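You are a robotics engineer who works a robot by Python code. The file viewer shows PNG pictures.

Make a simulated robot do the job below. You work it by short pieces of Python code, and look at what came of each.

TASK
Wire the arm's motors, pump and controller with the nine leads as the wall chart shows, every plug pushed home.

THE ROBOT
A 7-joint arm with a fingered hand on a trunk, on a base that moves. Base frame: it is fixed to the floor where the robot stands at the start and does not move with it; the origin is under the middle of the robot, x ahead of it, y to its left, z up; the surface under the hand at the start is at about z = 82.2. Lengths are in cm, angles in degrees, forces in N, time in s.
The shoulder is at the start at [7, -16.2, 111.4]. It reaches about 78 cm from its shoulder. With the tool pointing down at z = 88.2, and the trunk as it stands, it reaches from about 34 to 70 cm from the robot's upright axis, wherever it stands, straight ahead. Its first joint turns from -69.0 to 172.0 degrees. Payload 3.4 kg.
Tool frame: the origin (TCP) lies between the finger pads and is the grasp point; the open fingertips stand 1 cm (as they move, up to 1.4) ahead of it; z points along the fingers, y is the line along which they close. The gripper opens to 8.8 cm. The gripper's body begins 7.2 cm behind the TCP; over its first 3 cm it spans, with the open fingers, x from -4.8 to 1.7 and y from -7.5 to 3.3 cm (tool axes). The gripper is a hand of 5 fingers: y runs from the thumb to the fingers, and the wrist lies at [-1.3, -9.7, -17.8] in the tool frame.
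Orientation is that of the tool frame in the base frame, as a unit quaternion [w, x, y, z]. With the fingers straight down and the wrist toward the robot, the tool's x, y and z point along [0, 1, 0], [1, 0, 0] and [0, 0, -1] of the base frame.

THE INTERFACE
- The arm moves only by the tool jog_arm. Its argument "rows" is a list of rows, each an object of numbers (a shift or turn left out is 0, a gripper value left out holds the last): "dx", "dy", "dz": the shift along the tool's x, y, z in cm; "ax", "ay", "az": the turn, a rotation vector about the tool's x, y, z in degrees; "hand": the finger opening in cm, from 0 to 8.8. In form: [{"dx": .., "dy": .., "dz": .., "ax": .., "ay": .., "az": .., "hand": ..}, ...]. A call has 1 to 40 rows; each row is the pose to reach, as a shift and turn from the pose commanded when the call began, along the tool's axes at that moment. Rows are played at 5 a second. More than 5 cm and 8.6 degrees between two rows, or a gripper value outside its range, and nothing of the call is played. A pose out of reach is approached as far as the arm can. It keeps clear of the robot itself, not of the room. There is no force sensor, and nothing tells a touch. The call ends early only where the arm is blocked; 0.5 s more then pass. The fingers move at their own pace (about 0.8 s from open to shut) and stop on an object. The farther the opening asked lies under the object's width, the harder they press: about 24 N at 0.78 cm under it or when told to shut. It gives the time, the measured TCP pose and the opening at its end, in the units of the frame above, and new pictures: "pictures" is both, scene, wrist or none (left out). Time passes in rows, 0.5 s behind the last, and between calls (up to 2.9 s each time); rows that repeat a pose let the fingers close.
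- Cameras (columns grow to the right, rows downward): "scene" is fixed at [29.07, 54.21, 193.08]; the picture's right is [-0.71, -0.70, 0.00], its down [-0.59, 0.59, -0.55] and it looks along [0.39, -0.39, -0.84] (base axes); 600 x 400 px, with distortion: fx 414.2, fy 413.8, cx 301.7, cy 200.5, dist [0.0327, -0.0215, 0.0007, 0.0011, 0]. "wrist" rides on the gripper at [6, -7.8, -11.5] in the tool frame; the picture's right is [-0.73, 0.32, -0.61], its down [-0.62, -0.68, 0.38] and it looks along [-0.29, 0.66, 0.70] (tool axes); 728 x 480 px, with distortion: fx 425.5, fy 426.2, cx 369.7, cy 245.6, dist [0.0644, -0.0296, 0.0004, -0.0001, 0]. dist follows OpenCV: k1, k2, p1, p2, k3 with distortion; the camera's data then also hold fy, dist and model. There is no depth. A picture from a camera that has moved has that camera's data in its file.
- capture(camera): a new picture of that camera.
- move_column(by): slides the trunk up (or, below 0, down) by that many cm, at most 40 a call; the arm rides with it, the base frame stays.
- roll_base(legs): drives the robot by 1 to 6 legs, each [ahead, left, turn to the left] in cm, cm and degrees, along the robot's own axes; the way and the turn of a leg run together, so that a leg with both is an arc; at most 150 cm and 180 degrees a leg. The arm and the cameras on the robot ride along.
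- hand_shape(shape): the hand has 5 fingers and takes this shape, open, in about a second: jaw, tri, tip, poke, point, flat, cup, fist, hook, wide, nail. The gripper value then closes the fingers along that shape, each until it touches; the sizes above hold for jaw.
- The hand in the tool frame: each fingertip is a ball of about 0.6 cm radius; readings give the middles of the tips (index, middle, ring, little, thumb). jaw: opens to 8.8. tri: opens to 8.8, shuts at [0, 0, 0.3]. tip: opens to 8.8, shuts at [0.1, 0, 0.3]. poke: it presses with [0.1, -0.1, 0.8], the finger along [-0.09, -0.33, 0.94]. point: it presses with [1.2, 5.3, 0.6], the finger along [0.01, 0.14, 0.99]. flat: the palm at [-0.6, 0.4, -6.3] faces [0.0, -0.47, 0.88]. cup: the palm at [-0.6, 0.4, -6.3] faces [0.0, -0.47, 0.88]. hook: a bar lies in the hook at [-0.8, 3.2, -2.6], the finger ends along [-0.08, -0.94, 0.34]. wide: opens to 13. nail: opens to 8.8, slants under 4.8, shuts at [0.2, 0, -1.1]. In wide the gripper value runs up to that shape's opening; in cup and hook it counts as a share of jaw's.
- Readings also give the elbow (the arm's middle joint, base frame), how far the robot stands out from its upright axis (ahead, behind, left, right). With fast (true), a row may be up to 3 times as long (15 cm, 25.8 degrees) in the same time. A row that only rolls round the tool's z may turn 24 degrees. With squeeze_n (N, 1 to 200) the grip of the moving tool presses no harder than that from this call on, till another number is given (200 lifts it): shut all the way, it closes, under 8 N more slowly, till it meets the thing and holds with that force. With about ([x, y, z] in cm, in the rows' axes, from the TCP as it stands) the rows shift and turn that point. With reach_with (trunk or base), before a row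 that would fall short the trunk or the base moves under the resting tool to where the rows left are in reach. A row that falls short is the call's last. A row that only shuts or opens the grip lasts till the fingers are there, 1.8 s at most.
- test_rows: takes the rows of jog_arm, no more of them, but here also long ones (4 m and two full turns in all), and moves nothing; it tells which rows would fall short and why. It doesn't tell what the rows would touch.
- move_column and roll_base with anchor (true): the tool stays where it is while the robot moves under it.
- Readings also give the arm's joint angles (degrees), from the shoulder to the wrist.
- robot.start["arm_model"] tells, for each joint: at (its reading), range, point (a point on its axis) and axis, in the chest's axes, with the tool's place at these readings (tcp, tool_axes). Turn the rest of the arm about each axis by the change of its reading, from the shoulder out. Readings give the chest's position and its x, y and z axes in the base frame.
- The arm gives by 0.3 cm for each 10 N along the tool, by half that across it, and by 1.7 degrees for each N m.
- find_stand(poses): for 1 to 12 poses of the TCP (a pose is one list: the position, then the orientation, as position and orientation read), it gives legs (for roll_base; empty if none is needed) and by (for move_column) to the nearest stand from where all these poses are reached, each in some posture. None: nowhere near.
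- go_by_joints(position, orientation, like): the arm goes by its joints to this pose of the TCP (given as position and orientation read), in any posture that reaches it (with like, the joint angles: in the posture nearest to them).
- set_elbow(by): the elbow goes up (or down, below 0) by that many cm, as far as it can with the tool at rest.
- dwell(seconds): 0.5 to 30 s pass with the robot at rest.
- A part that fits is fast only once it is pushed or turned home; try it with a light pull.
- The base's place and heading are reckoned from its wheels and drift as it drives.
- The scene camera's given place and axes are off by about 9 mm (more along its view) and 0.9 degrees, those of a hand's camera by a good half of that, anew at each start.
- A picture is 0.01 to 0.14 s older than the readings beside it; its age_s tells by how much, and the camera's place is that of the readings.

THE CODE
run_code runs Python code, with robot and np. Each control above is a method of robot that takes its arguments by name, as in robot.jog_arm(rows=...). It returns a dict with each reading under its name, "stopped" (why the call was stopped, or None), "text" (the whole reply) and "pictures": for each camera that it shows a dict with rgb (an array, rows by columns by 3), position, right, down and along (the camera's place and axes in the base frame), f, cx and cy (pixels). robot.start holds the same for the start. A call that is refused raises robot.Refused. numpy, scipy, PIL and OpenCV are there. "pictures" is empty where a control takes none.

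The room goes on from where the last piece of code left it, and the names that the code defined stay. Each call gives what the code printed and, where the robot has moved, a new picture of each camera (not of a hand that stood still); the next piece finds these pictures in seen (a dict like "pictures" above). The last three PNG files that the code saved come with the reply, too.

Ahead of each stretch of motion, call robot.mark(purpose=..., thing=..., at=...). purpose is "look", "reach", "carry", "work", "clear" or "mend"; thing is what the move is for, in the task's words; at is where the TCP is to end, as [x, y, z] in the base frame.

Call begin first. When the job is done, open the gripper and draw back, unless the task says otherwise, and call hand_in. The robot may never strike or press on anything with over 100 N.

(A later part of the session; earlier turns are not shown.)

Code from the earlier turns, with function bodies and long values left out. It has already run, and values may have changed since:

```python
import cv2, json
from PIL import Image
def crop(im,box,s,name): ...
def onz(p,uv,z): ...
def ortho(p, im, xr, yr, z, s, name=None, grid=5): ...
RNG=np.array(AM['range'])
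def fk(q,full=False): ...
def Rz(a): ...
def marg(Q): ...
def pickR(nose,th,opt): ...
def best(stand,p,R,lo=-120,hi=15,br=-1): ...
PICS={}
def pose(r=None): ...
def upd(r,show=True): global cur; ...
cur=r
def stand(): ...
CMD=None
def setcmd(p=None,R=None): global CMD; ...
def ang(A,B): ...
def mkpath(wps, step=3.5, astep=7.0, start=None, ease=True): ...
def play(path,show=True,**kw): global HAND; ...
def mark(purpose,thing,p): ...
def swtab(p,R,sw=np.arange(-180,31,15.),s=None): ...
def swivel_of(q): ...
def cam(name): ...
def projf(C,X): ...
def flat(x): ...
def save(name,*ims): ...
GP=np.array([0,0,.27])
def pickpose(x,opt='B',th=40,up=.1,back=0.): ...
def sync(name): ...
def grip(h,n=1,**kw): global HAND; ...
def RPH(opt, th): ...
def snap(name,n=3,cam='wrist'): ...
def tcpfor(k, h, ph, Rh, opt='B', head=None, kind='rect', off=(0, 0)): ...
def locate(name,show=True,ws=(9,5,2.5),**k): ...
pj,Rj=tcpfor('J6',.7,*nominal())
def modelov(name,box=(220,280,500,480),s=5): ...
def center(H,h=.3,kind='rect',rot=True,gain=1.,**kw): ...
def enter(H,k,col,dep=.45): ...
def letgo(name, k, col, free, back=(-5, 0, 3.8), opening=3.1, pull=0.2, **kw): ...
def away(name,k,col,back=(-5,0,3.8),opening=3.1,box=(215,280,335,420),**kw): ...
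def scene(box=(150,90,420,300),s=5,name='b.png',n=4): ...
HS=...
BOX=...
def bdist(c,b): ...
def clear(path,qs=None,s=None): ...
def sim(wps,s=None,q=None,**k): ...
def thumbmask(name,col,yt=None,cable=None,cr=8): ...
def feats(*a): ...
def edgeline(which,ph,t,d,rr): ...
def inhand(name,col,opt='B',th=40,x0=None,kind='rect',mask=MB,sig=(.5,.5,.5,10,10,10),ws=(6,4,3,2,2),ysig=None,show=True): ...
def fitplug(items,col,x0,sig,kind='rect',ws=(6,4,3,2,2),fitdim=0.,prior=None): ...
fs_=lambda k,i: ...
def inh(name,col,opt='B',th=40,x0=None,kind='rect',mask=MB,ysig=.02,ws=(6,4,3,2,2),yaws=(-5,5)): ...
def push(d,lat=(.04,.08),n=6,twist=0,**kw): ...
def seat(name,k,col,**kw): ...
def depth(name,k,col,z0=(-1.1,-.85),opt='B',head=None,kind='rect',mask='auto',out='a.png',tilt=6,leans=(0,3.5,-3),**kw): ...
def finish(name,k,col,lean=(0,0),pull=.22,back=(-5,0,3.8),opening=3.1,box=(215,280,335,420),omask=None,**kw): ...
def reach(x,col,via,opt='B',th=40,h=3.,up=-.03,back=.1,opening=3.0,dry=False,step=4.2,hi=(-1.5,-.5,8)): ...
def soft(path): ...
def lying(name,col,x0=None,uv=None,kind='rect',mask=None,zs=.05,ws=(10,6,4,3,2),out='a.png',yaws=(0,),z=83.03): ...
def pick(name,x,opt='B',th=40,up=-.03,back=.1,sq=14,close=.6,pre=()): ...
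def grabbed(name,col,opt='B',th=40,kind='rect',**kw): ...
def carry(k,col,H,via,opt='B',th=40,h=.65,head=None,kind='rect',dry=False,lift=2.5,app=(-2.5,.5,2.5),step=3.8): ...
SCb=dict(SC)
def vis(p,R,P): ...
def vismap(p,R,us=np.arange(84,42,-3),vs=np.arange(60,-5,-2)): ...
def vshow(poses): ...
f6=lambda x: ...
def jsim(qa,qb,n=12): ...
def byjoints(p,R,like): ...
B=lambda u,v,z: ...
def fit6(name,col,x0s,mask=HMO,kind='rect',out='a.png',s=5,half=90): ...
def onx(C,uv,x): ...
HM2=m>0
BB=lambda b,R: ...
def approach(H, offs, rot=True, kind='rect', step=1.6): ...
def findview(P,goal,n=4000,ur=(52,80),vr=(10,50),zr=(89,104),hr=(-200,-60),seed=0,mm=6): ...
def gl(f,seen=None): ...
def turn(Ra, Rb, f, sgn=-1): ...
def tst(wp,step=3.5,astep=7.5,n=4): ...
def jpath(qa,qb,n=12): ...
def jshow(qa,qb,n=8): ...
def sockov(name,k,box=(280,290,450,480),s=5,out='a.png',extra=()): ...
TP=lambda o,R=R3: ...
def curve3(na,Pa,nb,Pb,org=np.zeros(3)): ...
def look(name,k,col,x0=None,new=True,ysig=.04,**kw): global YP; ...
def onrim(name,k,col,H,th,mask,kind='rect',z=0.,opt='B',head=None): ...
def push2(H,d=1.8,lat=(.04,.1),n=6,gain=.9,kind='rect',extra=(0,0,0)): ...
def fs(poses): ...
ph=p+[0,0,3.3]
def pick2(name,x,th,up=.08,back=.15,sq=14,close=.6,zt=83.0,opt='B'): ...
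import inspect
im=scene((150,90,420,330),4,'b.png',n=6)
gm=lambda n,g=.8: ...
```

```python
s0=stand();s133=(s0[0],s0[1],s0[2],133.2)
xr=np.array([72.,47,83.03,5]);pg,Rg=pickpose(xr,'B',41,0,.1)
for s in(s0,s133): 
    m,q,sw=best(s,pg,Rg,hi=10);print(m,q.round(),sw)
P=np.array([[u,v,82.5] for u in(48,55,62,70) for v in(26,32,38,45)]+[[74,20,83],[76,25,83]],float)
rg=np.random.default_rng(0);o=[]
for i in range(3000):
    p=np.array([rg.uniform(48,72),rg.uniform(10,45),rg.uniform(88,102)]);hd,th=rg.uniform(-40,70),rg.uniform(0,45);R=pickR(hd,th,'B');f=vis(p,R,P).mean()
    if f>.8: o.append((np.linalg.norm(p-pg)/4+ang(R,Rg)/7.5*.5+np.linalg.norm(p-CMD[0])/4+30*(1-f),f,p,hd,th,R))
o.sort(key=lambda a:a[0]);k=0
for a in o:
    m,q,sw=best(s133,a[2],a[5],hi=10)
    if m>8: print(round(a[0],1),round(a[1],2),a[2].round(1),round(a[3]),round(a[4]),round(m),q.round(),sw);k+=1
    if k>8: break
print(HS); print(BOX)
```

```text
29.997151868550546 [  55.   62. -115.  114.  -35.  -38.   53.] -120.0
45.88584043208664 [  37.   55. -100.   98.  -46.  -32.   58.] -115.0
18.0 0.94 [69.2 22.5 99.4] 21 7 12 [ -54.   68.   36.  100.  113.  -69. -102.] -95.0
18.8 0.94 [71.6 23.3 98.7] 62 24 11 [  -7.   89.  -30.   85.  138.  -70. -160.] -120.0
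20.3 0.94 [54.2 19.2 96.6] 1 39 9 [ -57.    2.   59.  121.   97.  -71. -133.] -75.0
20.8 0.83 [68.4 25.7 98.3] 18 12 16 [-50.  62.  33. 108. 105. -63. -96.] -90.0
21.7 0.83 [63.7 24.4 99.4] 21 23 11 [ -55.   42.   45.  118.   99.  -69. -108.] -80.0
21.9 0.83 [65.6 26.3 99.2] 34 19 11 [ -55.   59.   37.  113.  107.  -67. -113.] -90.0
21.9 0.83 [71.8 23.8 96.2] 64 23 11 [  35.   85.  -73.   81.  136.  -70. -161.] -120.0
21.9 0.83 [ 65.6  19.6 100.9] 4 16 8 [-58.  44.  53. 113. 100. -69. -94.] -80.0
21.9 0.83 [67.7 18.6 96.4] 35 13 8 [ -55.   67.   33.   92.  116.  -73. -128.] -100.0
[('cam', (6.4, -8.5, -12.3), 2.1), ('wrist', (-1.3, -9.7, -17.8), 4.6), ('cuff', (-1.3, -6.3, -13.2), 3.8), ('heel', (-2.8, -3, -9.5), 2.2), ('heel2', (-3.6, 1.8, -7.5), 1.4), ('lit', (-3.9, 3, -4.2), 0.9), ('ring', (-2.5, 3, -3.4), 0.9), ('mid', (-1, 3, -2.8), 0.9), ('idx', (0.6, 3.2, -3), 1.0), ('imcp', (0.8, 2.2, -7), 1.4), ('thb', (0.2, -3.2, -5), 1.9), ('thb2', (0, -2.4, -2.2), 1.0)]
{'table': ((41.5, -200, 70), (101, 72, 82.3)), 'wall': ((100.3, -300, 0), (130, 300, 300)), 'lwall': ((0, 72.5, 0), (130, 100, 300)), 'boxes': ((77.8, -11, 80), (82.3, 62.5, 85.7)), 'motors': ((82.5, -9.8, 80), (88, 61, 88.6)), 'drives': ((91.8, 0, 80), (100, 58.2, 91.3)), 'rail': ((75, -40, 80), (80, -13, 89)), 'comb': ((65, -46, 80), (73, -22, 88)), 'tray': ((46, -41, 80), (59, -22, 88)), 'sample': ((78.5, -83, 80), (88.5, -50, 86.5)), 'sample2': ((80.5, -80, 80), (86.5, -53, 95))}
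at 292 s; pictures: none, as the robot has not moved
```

```python
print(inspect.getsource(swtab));print(RNG)
swtab(s133,pg,Rg)
ph=GP+RPH('B',41)@np.array([.15,0,-.05]);pj,Rj=tcpfor('J1',.6,ph,RPH('B',41));print(pj)
swtab(s133,pj,Rj)
```

```text
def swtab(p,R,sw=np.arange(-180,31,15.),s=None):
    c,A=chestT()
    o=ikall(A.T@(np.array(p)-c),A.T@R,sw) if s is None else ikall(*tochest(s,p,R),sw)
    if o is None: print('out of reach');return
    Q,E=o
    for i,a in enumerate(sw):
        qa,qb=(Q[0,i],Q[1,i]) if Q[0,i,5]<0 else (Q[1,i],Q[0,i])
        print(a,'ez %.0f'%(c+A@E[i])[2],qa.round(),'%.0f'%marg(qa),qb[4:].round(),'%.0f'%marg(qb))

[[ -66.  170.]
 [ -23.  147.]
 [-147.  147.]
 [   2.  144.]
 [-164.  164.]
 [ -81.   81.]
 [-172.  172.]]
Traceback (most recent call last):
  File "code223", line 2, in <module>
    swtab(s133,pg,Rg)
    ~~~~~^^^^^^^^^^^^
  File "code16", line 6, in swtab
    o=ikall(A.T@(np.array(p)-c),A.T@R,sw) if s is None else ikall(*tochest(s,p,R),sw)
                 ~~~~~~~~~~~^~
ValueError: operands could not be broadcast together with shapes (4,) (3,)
at 292 s; pictures: none, as the robot has not moved
```

```python
swtab(pg,Rg,s=s133)
ph=GP+RPH('B',41)@np.array([.15,0,-.05]);pj,Rj=tcpfor('J1',.6,ph,RPH('B',41));print(pj)
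swtab(pj,Rj,s=s133)
```

```text
-180.0 ez 116 [  74.   21. -174.   98.  -39.  -70.  107.] -27 [141.  70. -73.] -27
-165.0 ez 115 [  72.   32. -162.   98.  -44.  -62.   97.] -15 [136.  62. -83.] -15
-150.0 ez 114 [  67.   41. -148.   98.  -47.  -53.   87.] -1 [133.  53. -93.] -1
-135.0 ez 113 [  57.   49. -131.   98.  -49.  -44.   76.] 16 [ 131.   44. -104.] 16
-120.0 ez 111 [  42.   54. -108.   98.  -48.  -35.   63.] 39 [ 132.   35. -117.] 32
-105.0 ez 108 [ 24.  55. -83.  98. -42. -26.  46.] 46 [ 138.   26. -134.] 26
-90.0 ez 106 [  8.  52. -59.  98. -26. -19.  20.] 46 [ 154.   19. -160.] 10
-75.0 ez 103 [ -4.  45. -39.  98.   2. -17. -19.] 46 [-178.   17.  161.] -14
-60.0 ez 100 [-11.  36. -24.  98.  29. -20. -57.] 46 [-151.   20.  123.] 13
-45.0 ez 98 [-15.  26. -11.  98.  43. -27. -81.] 46 [-137.   27.   99.] 27
-30.0 ez 97 [-16.  16.   0.  98.  48. -36. -98.] 39 [-132.   36.   82.] 32
-15.0 ez 96 [ -15.    5.   11.   98.   49.  -45. -110.] 28 [-131.   45.   70.] 28
0.0 ez 95 [ -12.   -5.   22.   98.   47.  -54. -121.] 18 [-133.   54.   59.] 18
15.0 ez 96 [  -7.  -14.   33.   98.   43.  -63. -131.] 9 [-137.   63.   49.] 9
30.0 ez 97 [  -0.  -22.   46.   98.   38.  -71. -141.] 1 [-142.   71.   39.] 1
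[96.14 32.35 94.67]
-180.0 ez 122 [  87.   17. -179.   67.   70.  -49. -140.] -32 [-110.   49.   40.] -32
-165.0 ez 121 [  86.   25. -166.   67.   61.  -57. -145.] -19 [-119.   57.   35.] -19
-150.0 ez 120 [  83.   32. -151.   67.   52.  -65. -151.] -4 [-128.   65.   29.] -4
-135.0 ez 119 [  77.   38. -135.   67.   42.  -71. -157.] 10 [-138.   71.   23.] 10
-120.0 ez 116 [  69.   42. -117.   67.   32.  -76. -164.] 5 [-148.   76.   16.] 5
-105.0 ez 114 [  59.   44.  -97.   67.   22.  -80. -172.] -0 [-158.   80.    8.] 1
-90.0 ez 111 [ 49.  44. -77.  67.  11. -83. 179.] -7 [-169.   83.   -1.] -5
-75.0 ez 108 [ 39.  41. -58.  67.  -0. -84. 170.] -3 [180.  84. -10.] -16
-60.0 ez 105 [ 32.  36. -40.  67. -11. -83. 161.] -2 [169.  83. -19.] -5
-45.0 ez 103 [ 27.  30. -25.  67. -22. -80. 153.] 1 [158.  80. -27.] 1
-30.0 ez 101 [ 25.  23. -10.  67. -33. -76. 145.] 5 [147.  76. -35.] 5
-15.0 ez 100 [ 24.  15.   3.  67. -43. -71. 137.] 10 [137.  71. -43.] 10
0.0 ez 100 [ 25.   8.  15.  67. -52. -64. 131.] 17 [128.  64. -49.] 17
15.0 ez 100 [ 28.   0.  28.  67. -62. -57. 125.] 23 [118.  57. -55.] 23
30.0 ez 101 [ 33.  -6.  41.  67. -71. -49. 121.] 17 [109.  49. -59.] 17
at 292 s; pictures: none, as the robot has not moved
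```

```python
qa=np.array(cur['joint angles']);qb=np.array([-11,36,-24,98,29,-20,-57.])
c_,A_=np.array([s133[0],s133[1],s133[3]]),Rz(s133[2])
rg=np.random.default_rng(1);o=[]
Wq=np.array([1.5,1.5,1,1.3,.5,.6,.4])
for i in range(20000):
    t=rg.uniform(.1,.95);q=qa*(1-t)+qb*t+rg.normal(0,1,7)*[18,14,20,16,30,25,35]
    if marg(q)<10: continue
    pp,RRt=fk(q);p=c_+A_@pp;R=A_@RRt
    if not(89<p[2]<108 and 50<p[0]<82 and p[1]<60) or R[2,2]>-.5: continue
    f=vis(p,R,P).mean()
    if f>.8: o.append((np.linalg.norm((q-qa)*Wq)+np.linalg.norm((q-qb)*Wq)+200*(1-f),f,p,R,q))
o.sort(key=lambda a:a[0]);print(len(o),np.linalg.norm((qa-qb)*Wq))
for a in o[:10]: print(round(a[0]),round(a[1],2),a[2].round(1),'z',a[3][:,2].round(2),'y',a[3][:,1].round(2),a[4].round(),round(swivel_of(a[4])))
```

```text
0 137.52138888187542
at 292 s; pictures: none, as the robot has not moved
```

```python
P2=np.array([[u,v,82.5] for u in(54,60,66) for v in(30,36,42,47)]+[[72,24,83],[70,47,83]],float)
o=[]
for i in range(40000):
    t=rg.uniform(.0,1);q=qa*(1-t)+qb*t+rg.normal(0,1,7)*[25,20,30,22,45,30,50]
    if marg(q)<8: continue
    pp,RRt=fk(q);p=c_+A_@pp;R=A_@RRt
    if not(88<p[2]<110 and 48<p[0]<84 and p[1]<62) or R[2,2]>-.5: continue
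    f=vis(p,R,P2).mean()
    if f>.6: o.append((np.linalg.norm((q-qa)*Wq)+np.linalg.norm((q-qb)*Wq)+200*(1-f),f,p,R,q))
o.sort(key=lambda a:a[0]);print(len(o),np.linalg.norm((qa-qb)*Wq))
for a in o[:14]: print(round(a[0]),round(a[1],2),a[2].round(1),'z',a[3][:,2].round(2),'y',a[3][:,1].round(2),a[4].round(),round(swivel_of(a[4])))
vshow([(pg+[0,0,3],Rg),(pg+[-6,-6,8],Rg),(pg+[-10,-14,8],Rg)])
```

```text
10 137.52138888187542
268 0.93 [68.8 29.1 97. ] z [-0.05 -0.15 -0.99] y [-0.15  0.98 -0.14] [-28.  72.   7. 108.  97. -63. -64.] -93
277 0.93 [74.5 21.1 93.8] z [-0.28  0.06 -0.96] y [0.17 0.99 0.02] [ -5.  71. -15.  66. 123. -72. -83.] -98
289 0.71 [59.8 41.7 88.1] z [ 0.74  0.31 -0.6 ] y [-0.63  0.62 -0.46] [ -39.   34.   -5.  124.   43.  -42. -122.] -70
300 0.79 [60.3 29.5 93.4] z [-0.16 -0.22 -0.96] y [ 0.3   0.92 -0.26] [-46.  55.  17. 127.  63. -61. -25.] -88
302 0.71 [54.6 35.  88.6] z [ 0.62 -0.6  -0.5 ] y [ 0.35  0.79 -0.51] [-41.  27. -30. 129. -47. -68. -17.] 12
305 0.64 [60.4 36.4 89. ] z [ 0.25  0.05 -0.97] y [0.69 0.69 0.22] [-49.  27.   5. 126.  16. -27.  -2.] -79
315 0.71 [55.6 37.4 90.3] z [ 0.83 -0.06 -0.55] y [-0.33  0.75 -0.57] [-47.  45. -22. 136. -18. -45. -54.] -103
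318 0.71 [57.5 35.8 89. ] z [ 0.66 -0.06 -0.75] y [-0.02  1.   -0.09] [ -52.   11.   13.  127.   49.  -34. -102.] -75
337 0.71 [70.7 19.9 97.2] z [-0.1   0.22 -0.97] y [0.57 0.81 0.12] [-52.  56.  37.  93. 115. -55. -63.] -90
348 0.79 [64.8 29.5 95.1] z [-0.59  0.23 -0.77] y [ 0.77  0.45 -0.45] [-55.  78.  17. 110.  96. -40.  14.] -113
v 60..-4
84 .................................  ........##.......................  ............#....................
81 .......#.........................  ........##.......................  ............#....................
78 ........#........................  ###....####......................  ............##...................
75 #####..##........................  ############.....................  #######.....###..................
72 ##########.......................  ############.....................  ########..#####..................
69 ###########......................  #############....................  ################.................
66 ##########.......................  ##############...................  #################................
63 ....#####........................  #############....................  #################................
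60 .................................  ############.....................  #################................
57 .................................  ......#####......................  ################.................
54 .................................  .................................  .......########..................
51 .................................  .................................  .................................
48 .................................  .................................  .................................
45 .................................  .................................  .................................
at 292 s; pictures: none, as the robot has not moved
```

```python
c=[((60,31,92),10,30),((62,31,93),10,22),((59,30,91),5,35),((63,30,94),20,18)]
vshow([(np.array(a,float),pickR(h,t,'B')) for a,h,t in c])
for a,h,t in c:
    m,q,sw=best(s133,np.array(a,float),pickR(h,t,'B'),lo=-95,hi=10);print(a,m,q.round(),sw)
```

```text
v 60..-4
84 .................................  .................................  .................................  .................................
81 .................................  .................................  .............#...................  .................................
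78 .................................  .................................  .................................  .................................
75 .............#...................  .................................  ..............#..................  .............#...................
72 ..............#..................  ..............#..................  #..............#.................  ..............#..................
69 ##...........###.................  ##...........###.................  ##########....###................  .............####................
66 ##########.######................  ##########.######................  ###########.#####................  ......####.#######...............
63 ##################...............  ##################...............  ##################...............  ###################..............
60 ###################..............  ##################...............  ###################..............  ##################...............
57 ##################...............  #################................  ###################..............  ##################...............
54 #################................  ################.................  ##################...............  #################................
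51 ################.................  .##############..................  .......#########.................  ################.................
48 ..............#..................  .................................  .................................  ###############..................
45 .................................  .................................  .................................  .................................
(60, 31, 92) 17.990298028664846 [ -48.   20.   31.  124.   75.  -59. -107.] -70.0
(62, 31, 93) 19.139507492992003 [-47.  34.  27. 123.  77. -58. -91.] -75.0
(59, 30, 91) 19.03780119291504 [ -47.    8.   36.  123.   75.  -60. -117.] -65.0
(63, 30, 94) 18.6467677213045 [-46.  45.  26. 118.  87. -62. -96.] -80.0
at 292 s; pictures: none, as the robot has not moved
```

```python
pv,Rv=np.array([61.,30,93]),pickR(12,25,'B')
mark('reach','red lead plug',pg)
r=upd(robot.move_column(by=7),True);setcmd();print(stand(),CMD[0])
m,qv,sw=best(stand(),pv,Rv,lo=-85,hi=10);print(m,qv.round(),sw)
jshow(cur['joint angles'],qv,10)
```

```text
t 293.2 p [ 90.36   8.04 103.41] w 3.25 q [34.5, 7.4, 68.2, 91.5, -33.5, -52.9, 60.4] stop None
(np.float64(26.614105660281428), np.float64(44.698611610467005), 28.200000000000003, np.float64(133.16)) [ 90.36   8.04 103.41]
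17.383119970271018 [ -47.   27.   32.  123.   78.  -64. -101.] -70.0
[ 90.3   8.1 103.6] z [ 0.7  -0.05 -0.71] y [-0.05 -1.    0.02]
[ 89.3   8.1 103.2] z [ 0.62 -0.03 -0.78] y [ 0.19 -0.96  0.19]
[ 88.2   8.8 102.8] z [ 0.53 -0.04 -0.85] y [ 0.45 -0.83  0.32]
[ 87.   10.2 102.1] z [ 0.44 -0.08 -0.89] y [ 0.69 -0.6   0.39]
[ 85.4  12.2 101. ] z [ 0.37 -0.14 -0.92] y [ 0.87 -0.3   0.4 ]
[83.3 14.6 99.6] z [ 0.33 -0.21 -0.92] y [0.94 0.05 0.33]
[80.5 17.4 98. ] z [ 0.33 -0.26 -0.91] y [0.89 0.4  0.22]
[77.  20.5 96.2] z [ 0.36 -0.26 -0.89] y [0.72 0.69 0.09]
[72.5 23.7 94.5] z [ 0.4  -0.2  -0.89] y [ 0.44  0.9  -0.01]
[67.1 26.9 93.3] z [ 0.43 -0.09 -0.9 ] y [ 0.11  0.99 -0.04]
[61.  30.  92.9] z [ 0.41  0.09 -0.91] y [-0.21  0.98 -0.  ]
clear: {}
at 293 s; pictures: scene, wrist
```

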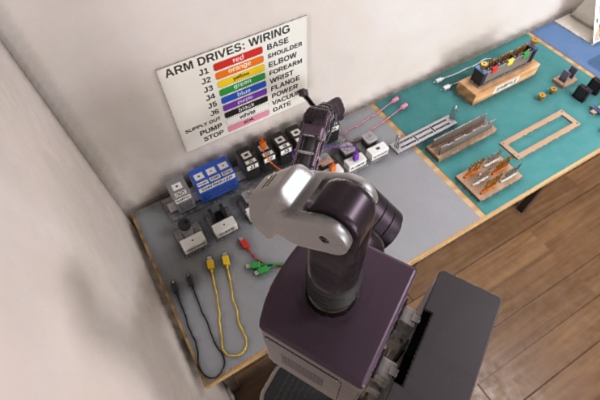

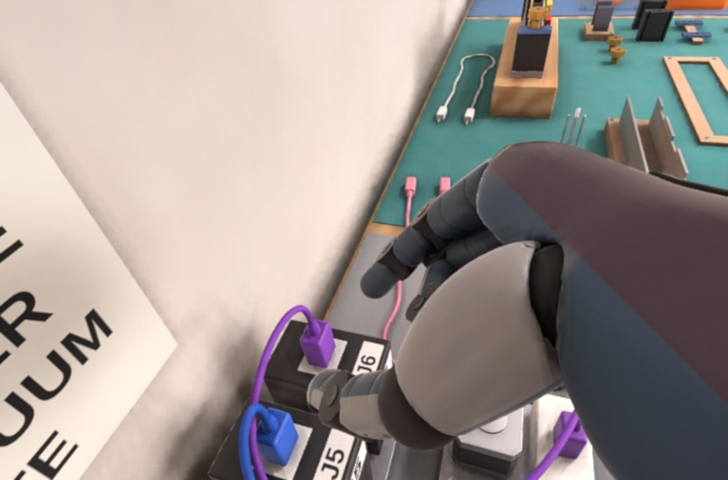

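```python
byjoints(pv,Rv,qv);snap('d1')
try: locate('d1')
except Exception as e: print('loc',e)
save('a.png',cv2.resize(gm('d1'),None,fx=1.8,fy=1.8,interpolation=cv2.INTER_CUBIC))
C=cam('d1');ortho(C,gm('d1'),(44,82),(15,62),82.6,20,'b.png');print(cur['joint angles'])
```

```text
t 296.9 p [61.07 29.91 92.97] w 3.25 q [-45.5, 25.4, 32.3, 123.7, 77.2, -65.2, -100.5] stop None
  err [ 0.07 -0.09 -0.03] 0.07415372762522379
[-45.5, 25.4, 32.3, 123.7, 77.2, -65.2, -100.5]
at 297 s; pictures: scene, wrist, a.png, b.png
```

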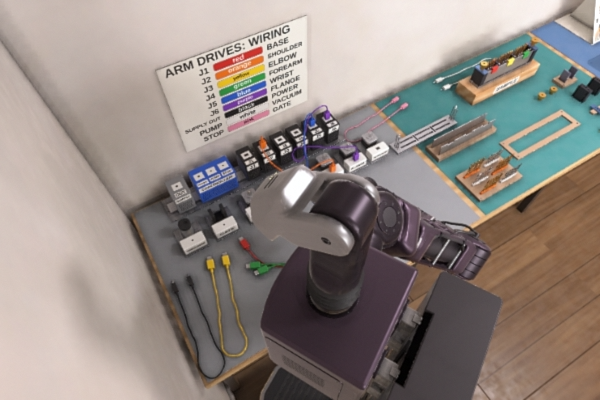

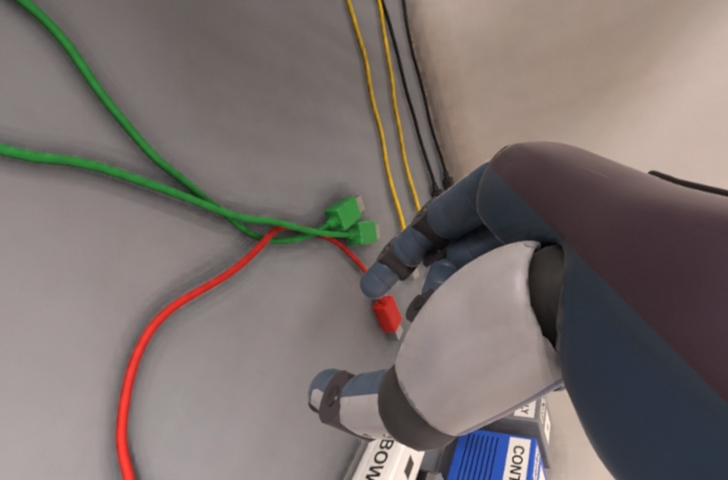

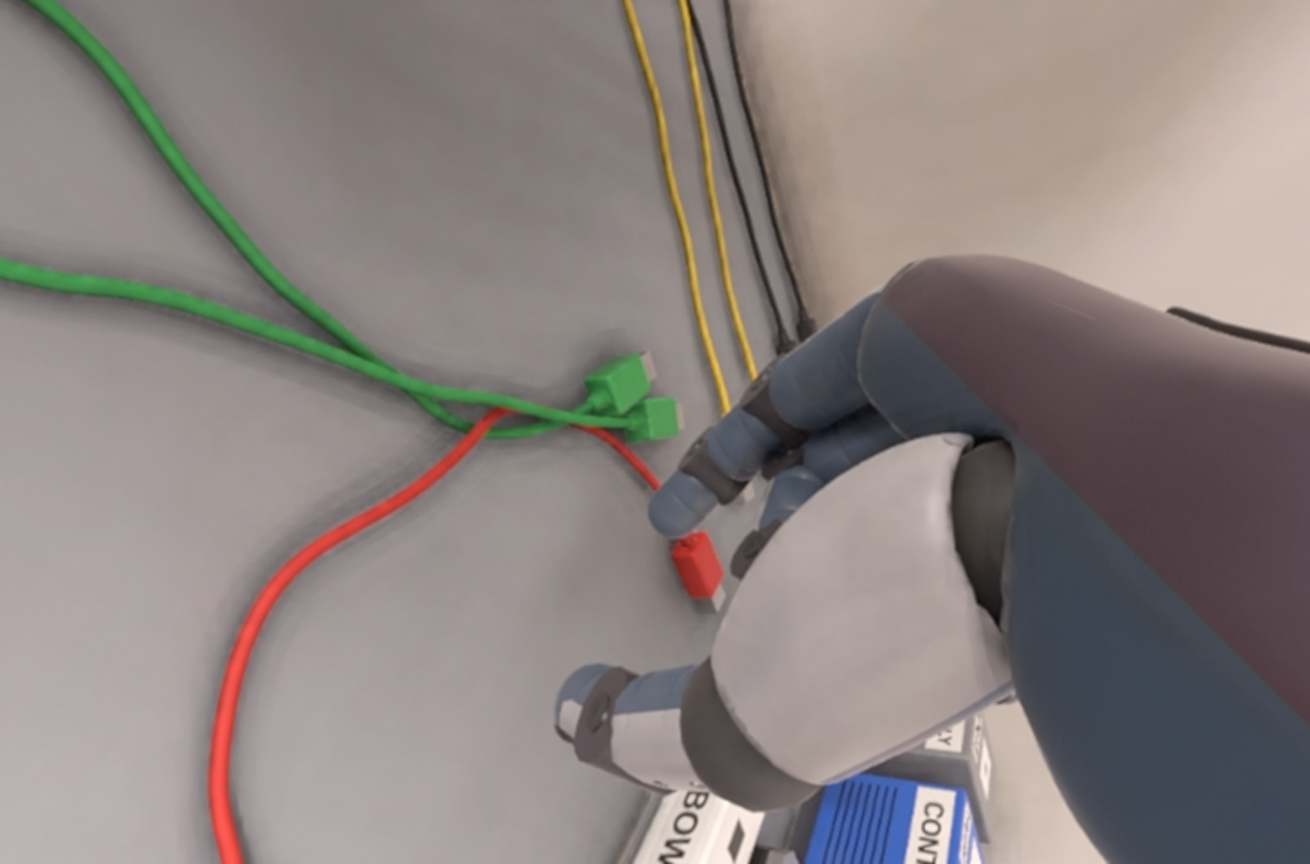

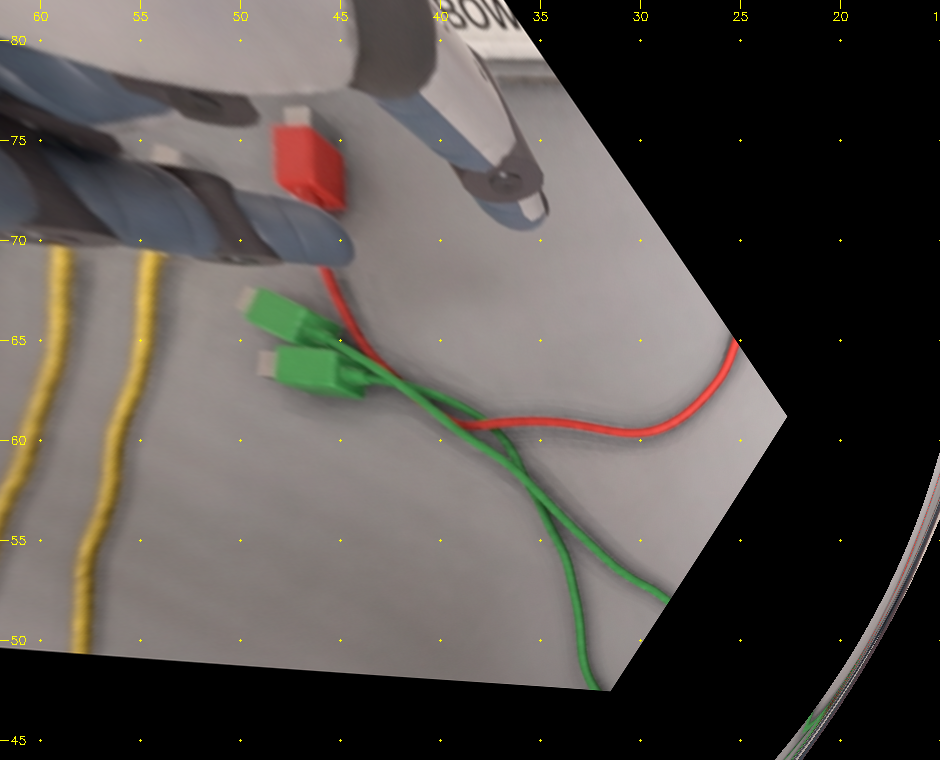

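```python
snap('d1b',n=8);crop(gm('d1b',.75),(185,175,405,290),6,'a.png')
scene((225,225,300,290),14,'b.png',n=10)
```

```text
at 297 s; pictures: a.png, b.png
```

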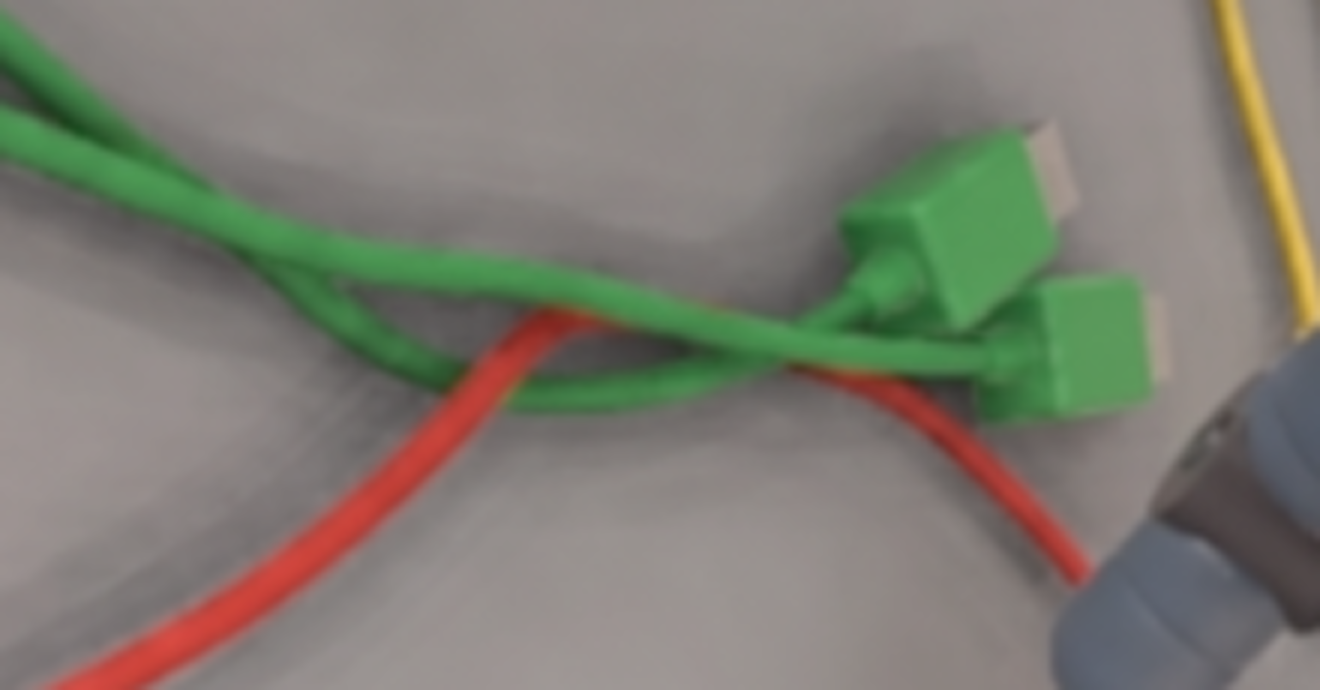

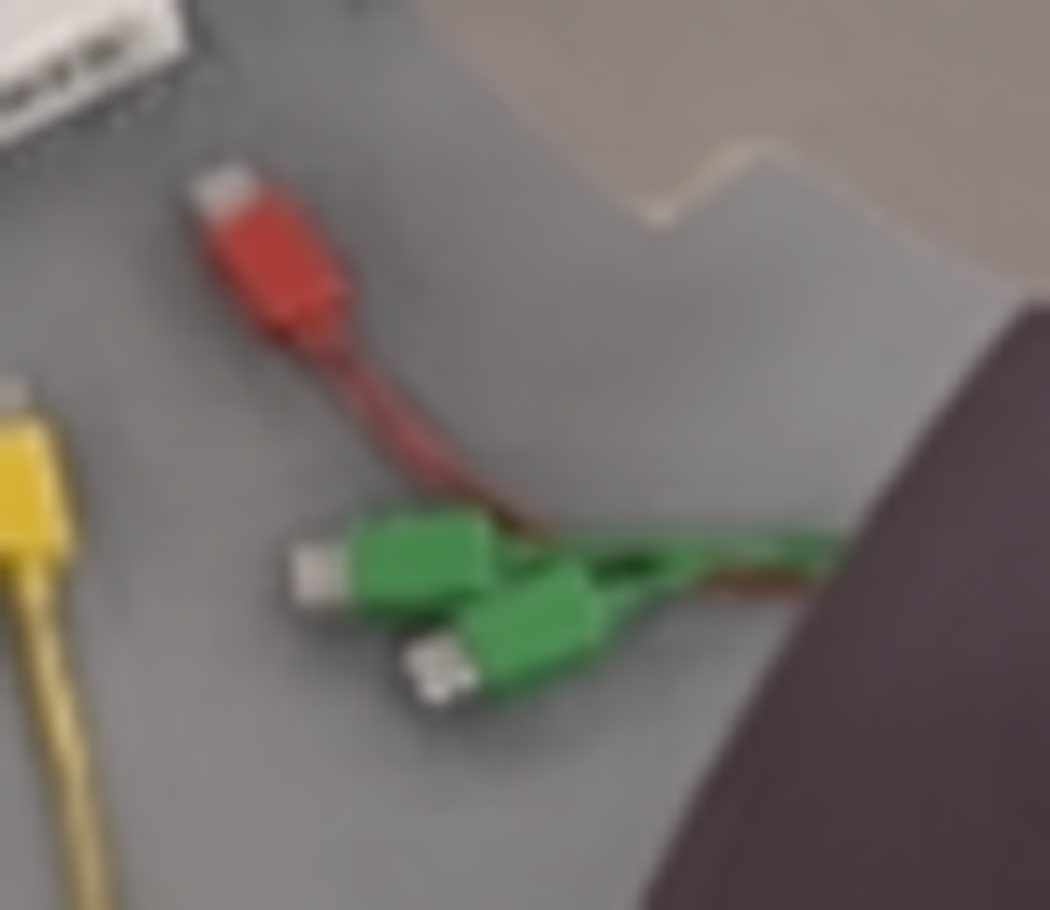

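```python
C=cam('d1b');print(PICS['d1'].get('fit'))
a0=onz(C,(365,233),83.0);b0=onz(C,(343,213),83.2);r0=onz(C,(388,314),83.0);print(a0,b0,r0)
xa=fit6('d1b','green',[np.r_[a0,y,0,0] for y in(60,70,80)],out='a.png',s=8,half=50)
xb=fit6('d1b','green',[np.r_[b0,y,p,r] for y in(85,95) for p in(0,10,-10) for r in(0,15,-15)],out='b.png',s=8,half=50)
for uv in((255.3,265.0),(262.9,269.6),(244,243.5)): print(onz(SCb,uv,83.5))
```

```text
None
[65.88 47.17 83.  ] [63.   45.09 83.2 ] [73.26 45.99 83.  ]
[65.57 46.71 82.77 62.47 -9.87 -1.14] (133, 0.258) [0.12 0.24 0.17 0.4  1.53 0.98]
[65.47 46.51 82.91 63.16 -8.83  0.55] (134, 0.281) [0.08 0.16 0.11 0.43 1.13 0.97]
[65.76 47.11 82.86 63.83 10.96  1.13] (124, 0.186) [0.08 0.15 0.11 0.38 0.71 0.86]
[63.5  46.27 82.33 85.13 -1.19 -0.92] (145, 0.235) [0.06 0.15 0.1  0.39 0.63 0.94]
[63.51 46.29 82.32 85.12 -1.28 -0.83] (146, 0.249) [0.06 0.15 0.1  0.4  0.63 0.95]
[ 64.18  47.62  81.39  80.98  -3.67 -15.03] (145, 0.582) [0.09 0.22 0.15 0.48 0.86 1.03]
[64.04 47.55 83.5 ]
[61.67 46.36 83.5 ]
[71.87 47.24 83.5 ]
at 297 s; pictures: a.png, b.png
```

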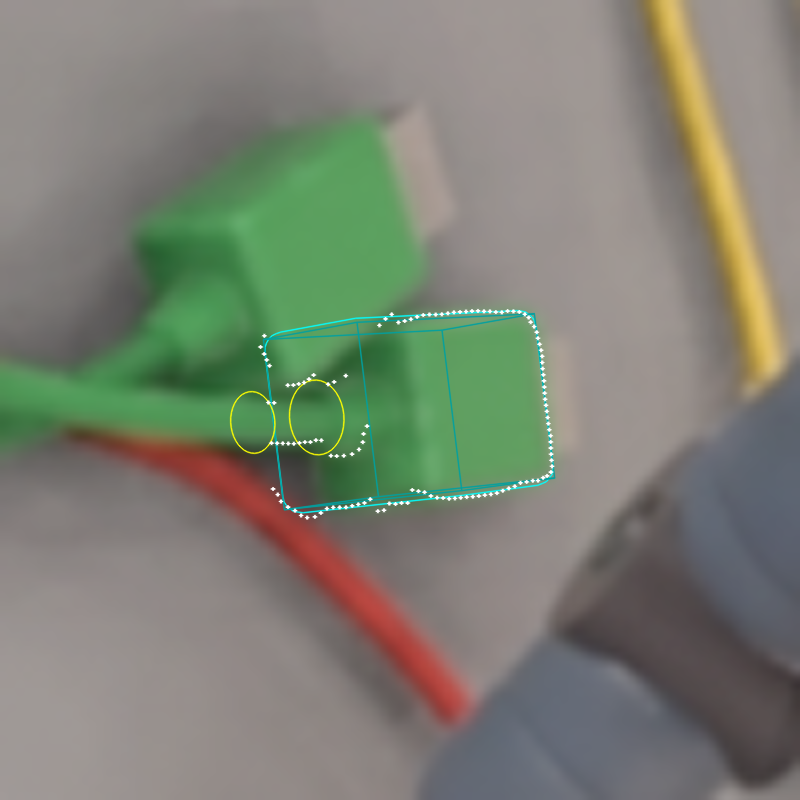

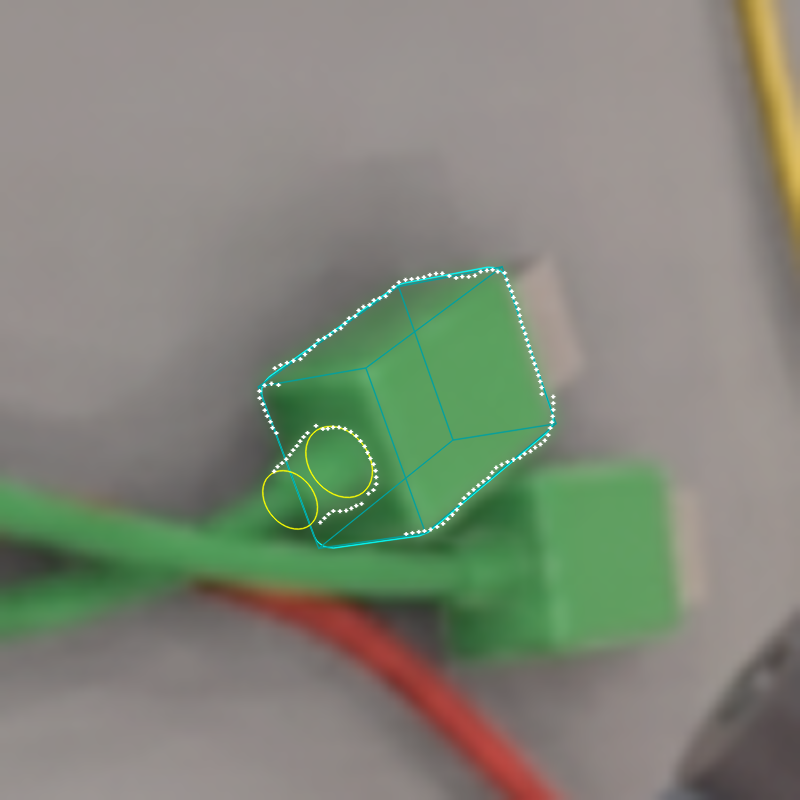

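```python
xa=np.array([65.4,46.4,83.3,64])
for th in(15,22,30,40):
    p,R=pickpose(xa,'B',th,0,0);m,q,sw=best(stand(),p,R,lo=-110,hi=10);print(th,m,q.round(),sw)
for u,v,h in((64,14,0),(64,14,-20),(62,18,10),(62,16,25)):
    p,R=pickpose(np.array([u,v,83.03,h]),'B',38,0,0);m,q,sw=best(stand(),p,R,lo=-110,hi=10);print(u,v,h,m,q.round(),sw)
reach(xa,'green',[],th=24,h=3.,opening=2.7,dry=True,hi=(-1.5,-3,6.5))
```

```text
15 39.06105119055677 [  50.   52. -100.   85.  119.  -42. -125.] -110.0
22 39.62047288153456 [  40.   55.  -88.   87.  116.  -41. -132.] -105.0
30 32.58923737545181 [  18.   53.  -57.   87.  107.  -48. -138.] -90.0
40 21.681666931320564 [   1.   45.  -31.   86.  102.  -57. -150.] -75.0
64 14 0 21.13841076509283 [ -40.   24.   41.   78.  104.  -59. -151.] -75.0
64 14 -20 28.577569913408773 [ -36.   10.   50.   89.   87.  -52. -133.] -60.0
62 18 10 17.931960981661007 [ -43.   24.   36.   84.  104.  -60. -154.] -80.0
62 16 25 5.502786991718182 [ -39.   32.   35.   72.  106.  -75. -166.] -80.0
sim: 10 rows worst 0.0 0.0 min margin 1.7 max step 9.0 end [   4.   38.  -23.   87.   81.  -74. -128.] -59
clear: {'table': (2.2, 'thb2', 9)}
every row is in reach
at 297 s; pictures: scene, wrist
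```

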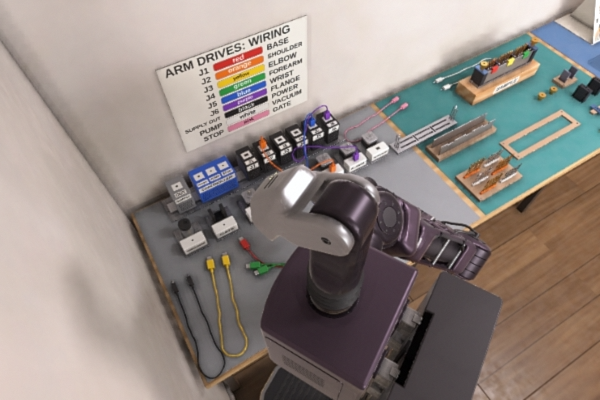

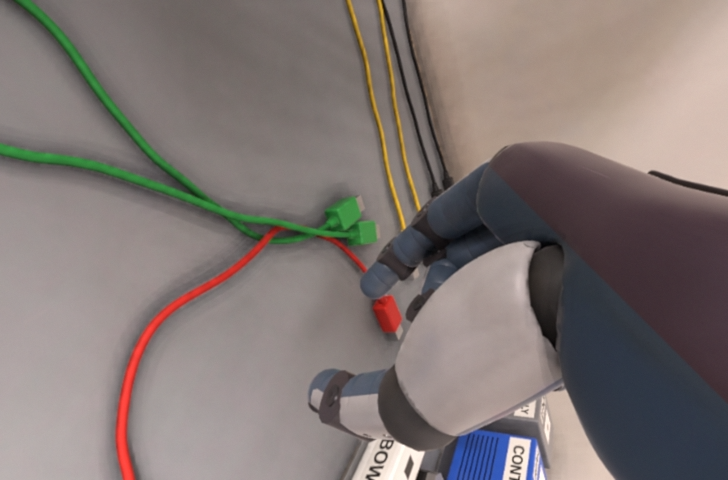

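```python
reach(xa,'green',[],th=24,h=3.,opening=2.7,hi=(-1.5,-3,6.5))
snap('d2',n=4);save('b.png',cv2.resize(gm('d2')[200:480,160:520],None,fx=3,fy=3,interpolation=cv2.INTER_CUBIC))
C=cam('d2');print(projf(C,np.array([[65.4,46.4,83.3],[63,45.2,83.03]])))
```

```text
sim: 10 rows worst 0.0 0.0 min margin 1.7 max step 9.0 end [   4.   38.  -23.   87.   81.  -74. -128.] -59
clear: {'table': (2.2, 'thb2', 9)}
every row is in reach
t 300.0 p [65.38 46.3  86.5 ] w 2.74 q [8.4, 47.4, -34.2, 94.2, 89.5, -67.0, -122.2] stop None
  err [ 0.07  0.09 -0.02] [0.09 0.18 0.02]
[[290.87 330.22]
 [275.54 261.22]]
at 300 s; pictures: scene, wrist, b.png
```

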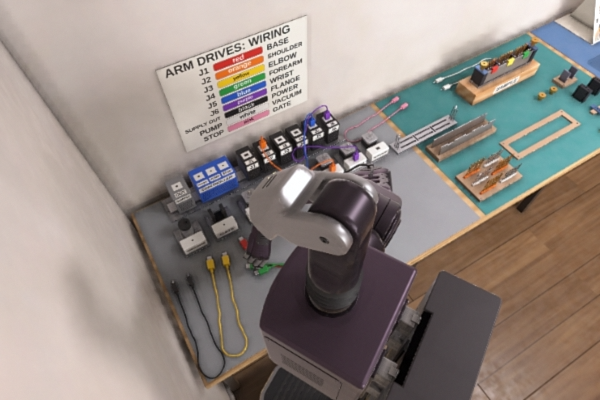

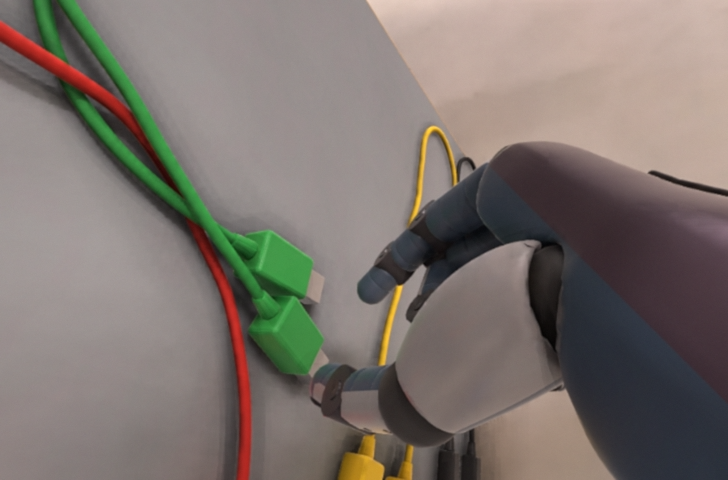

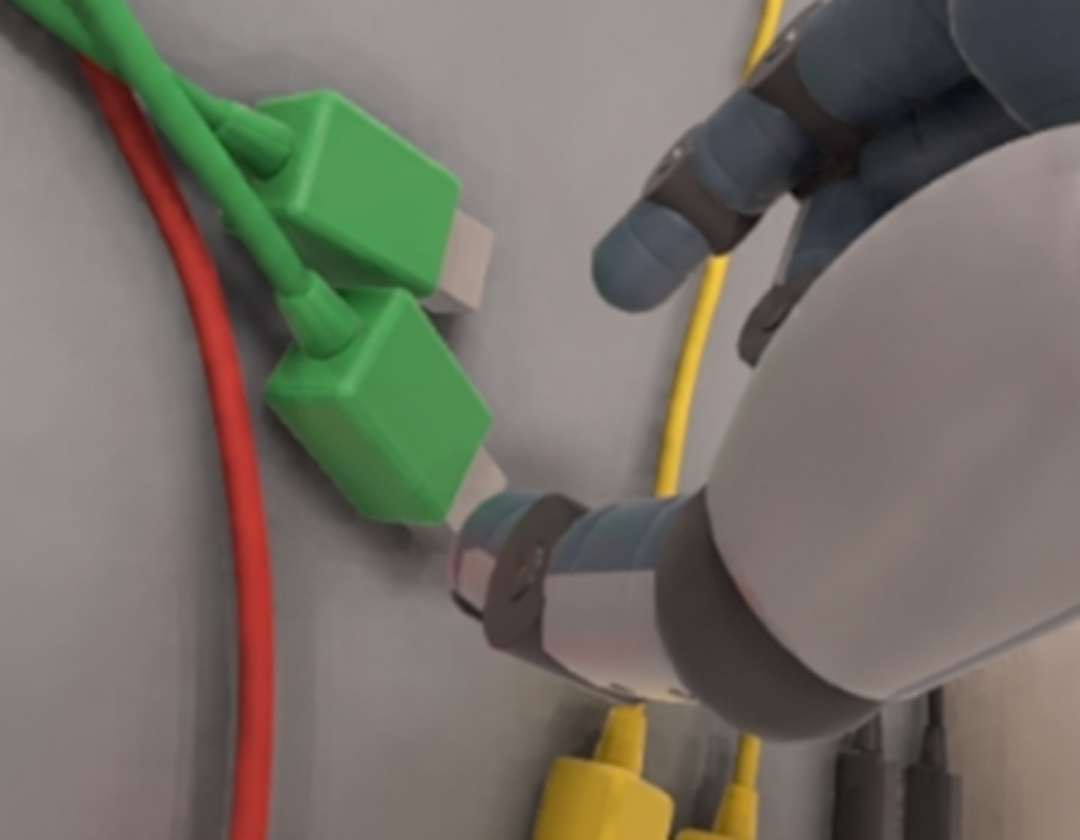

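```python
C=cam('d2');a0=onz(C,(286,336),83.25);b0=onz(C,(274,265),83.03);print(a0,b0)
xa6=fit6('d2','green',[np.r_[a0,y,p,0] for y in(62,68) for p in(10,16)],mask=HM2,out='a.png',s=6,half=65)
xb6=fit6('d2','green',[np.r_[b0,y,0,0] for y in(82,88)],mask=HM2,out='b.png',s=6,half=65)
print(onz(C,(235,320),82.53),onz(C,(243,380),82.53))
```

```text
[65.65 46.24 83.25] [63.17 45.16 83.03]
[65.53 46.63 82.96 63.49  4.91 -0.3 ] (157, 0.268) [0.01 0.03 0.03 0.32 0.4  0.56]
[65.53 46.64 82.95 63.44  4.84 -0.35] (157, 0.275) [0.01 0.03 0.03 0.32 0.4  0.55]
[65.53 46.64 82.95 63.46  4.87 -0.33] (157, 0.275) [0.01 0.03 0.03 0.32 0.4  0.55]
[63.11 45.48 82.76 81.38 -1.33 -3.88] (122, 0.497) [0.02 0.04 0.04 0.32 0.48 0.76]
[63.12 45.48 82.76 81.37 -1.32 -3.89] (122, 0.514) [0.02 0.04 0.04 0.32 0.48 0.76]
[65.45 44.33 82.53] [67.36 45.26 82.53]
at 300 s; pictures: a.png, b.png
```

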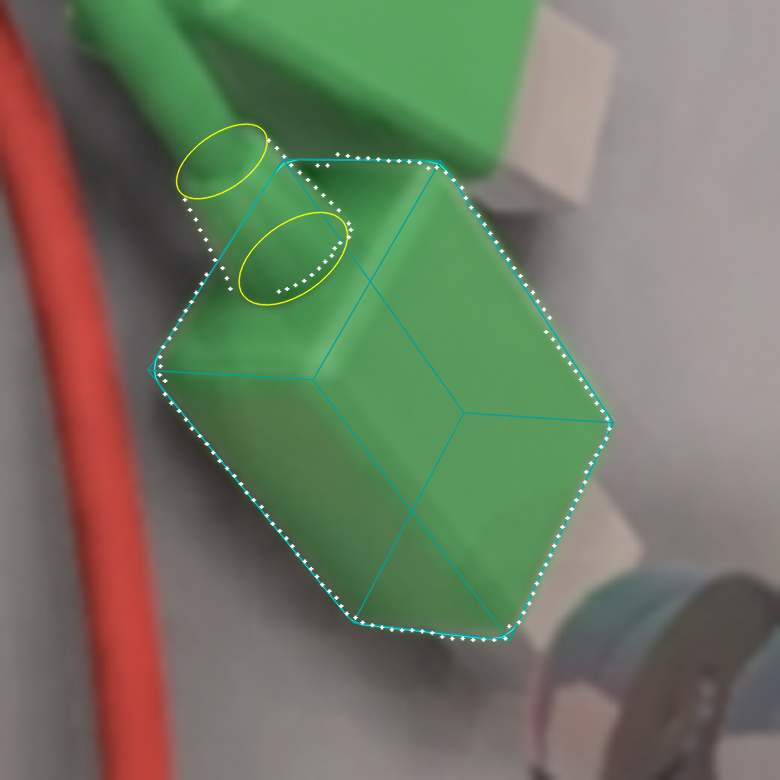

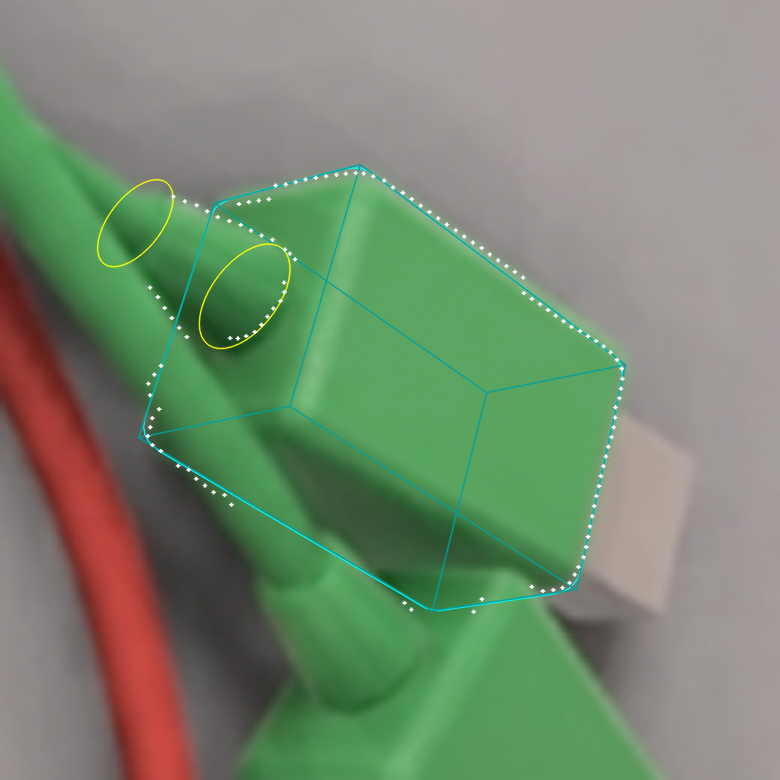

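```python
sync('d2');C=cam('d2');x=xa6[:4].copy();d=x[:3]-C['position'];x[:3]+=d*(83.07-x[2])/d[2];print(x)
x[:3]-=.12*Rz(x[3])[:,1]
p,R=pickpose(x,'B',22,.05,-.85)
mark('reach','upper green lead plug',p)
play(soft(mkpath([(p+[0,0,1.7],R,2.35),(p+[0,0,.6],R,2.35),(p,R,2.35)],1.6,6)))
snap('d3');grip(.6,squeeze_n=14);print(pose()[0]-CMD[0]);snap('d3g')
save('a.png',*[cv2.resize(gm(n)[220:440,250:450],None,fx=3,fy=3,interpolation=cv2.INTER_CUBIC) for n in('d3','d3g')])
```

```text
[65.55 46.51 83.07 63.49]
t 301.3 p [66.03 47.08 83.43] w 2.15 q [11.0, 42.7, -36.5, 86.1, 87.1, -67.1, -124.6] stop None
  err [ 0.03 -0.05  0.06] [-0.03 -0.41 -0.  ]
t 302.8 p [66.02 47.07 83.42] w 1.12 q [11.0, 42.8, -36.5, 86.2, 87.1, -67.1, -124.5] stop None
  tips [0.18, 1.22, 0.33] [0.08, -1.29, 0.21]
[ 0.02 -0.05  0.05]
at 303 s; pictures: scene, wrist, a.png
```

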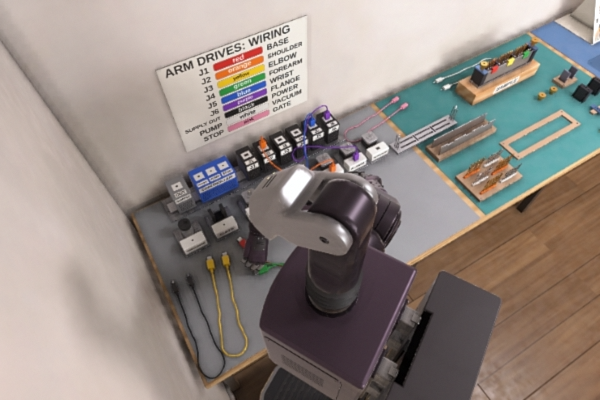

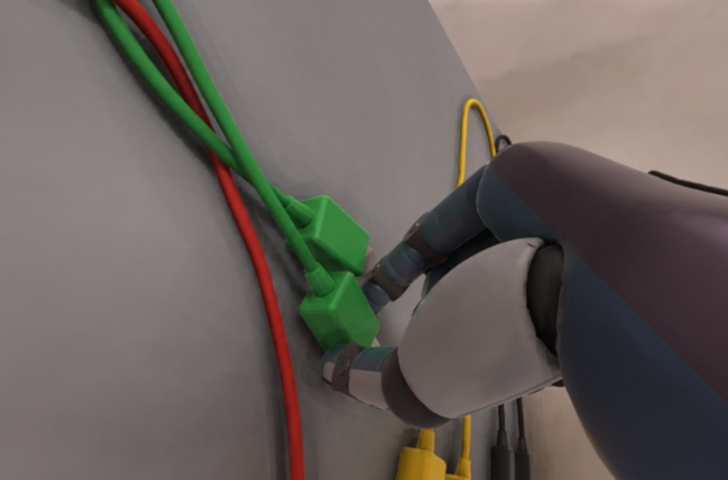

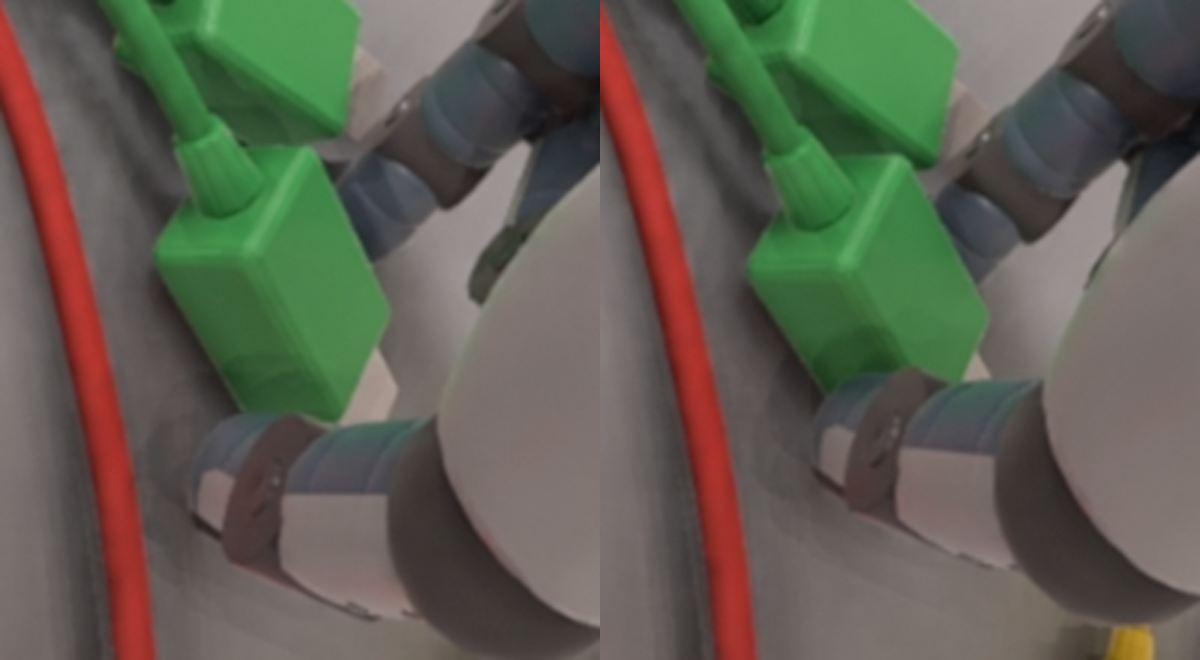

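```python
p,R=CMD;Rp=pickR(-22,22,'B');pe=np.array([65.,13,83.45])
wp=[(p+[-.3,-.3,3],R),((63,42,92),pickR(52,22,'B')),((61,33,95),pickR(25,22,'B')),((61,24,94.5),pickR(0,22,'B')),((63.5,16,89.5),pickR(-18,22,'B')),(pe+[0,0,2.2],Rp)]
tst(wp,4,7.5,0)
```

```text
sim: 15 rows worst 0.71 0.48 min margin 0.0 max step 57.0 end [ 129.  145. -147.   90.  101.  -40. -108.] -90
clear: {}
every row is in reach
  best margins [36, 34, 24, 19, 16, 15, 20, 25]
at 303 s; pictures: scene, wrist
```

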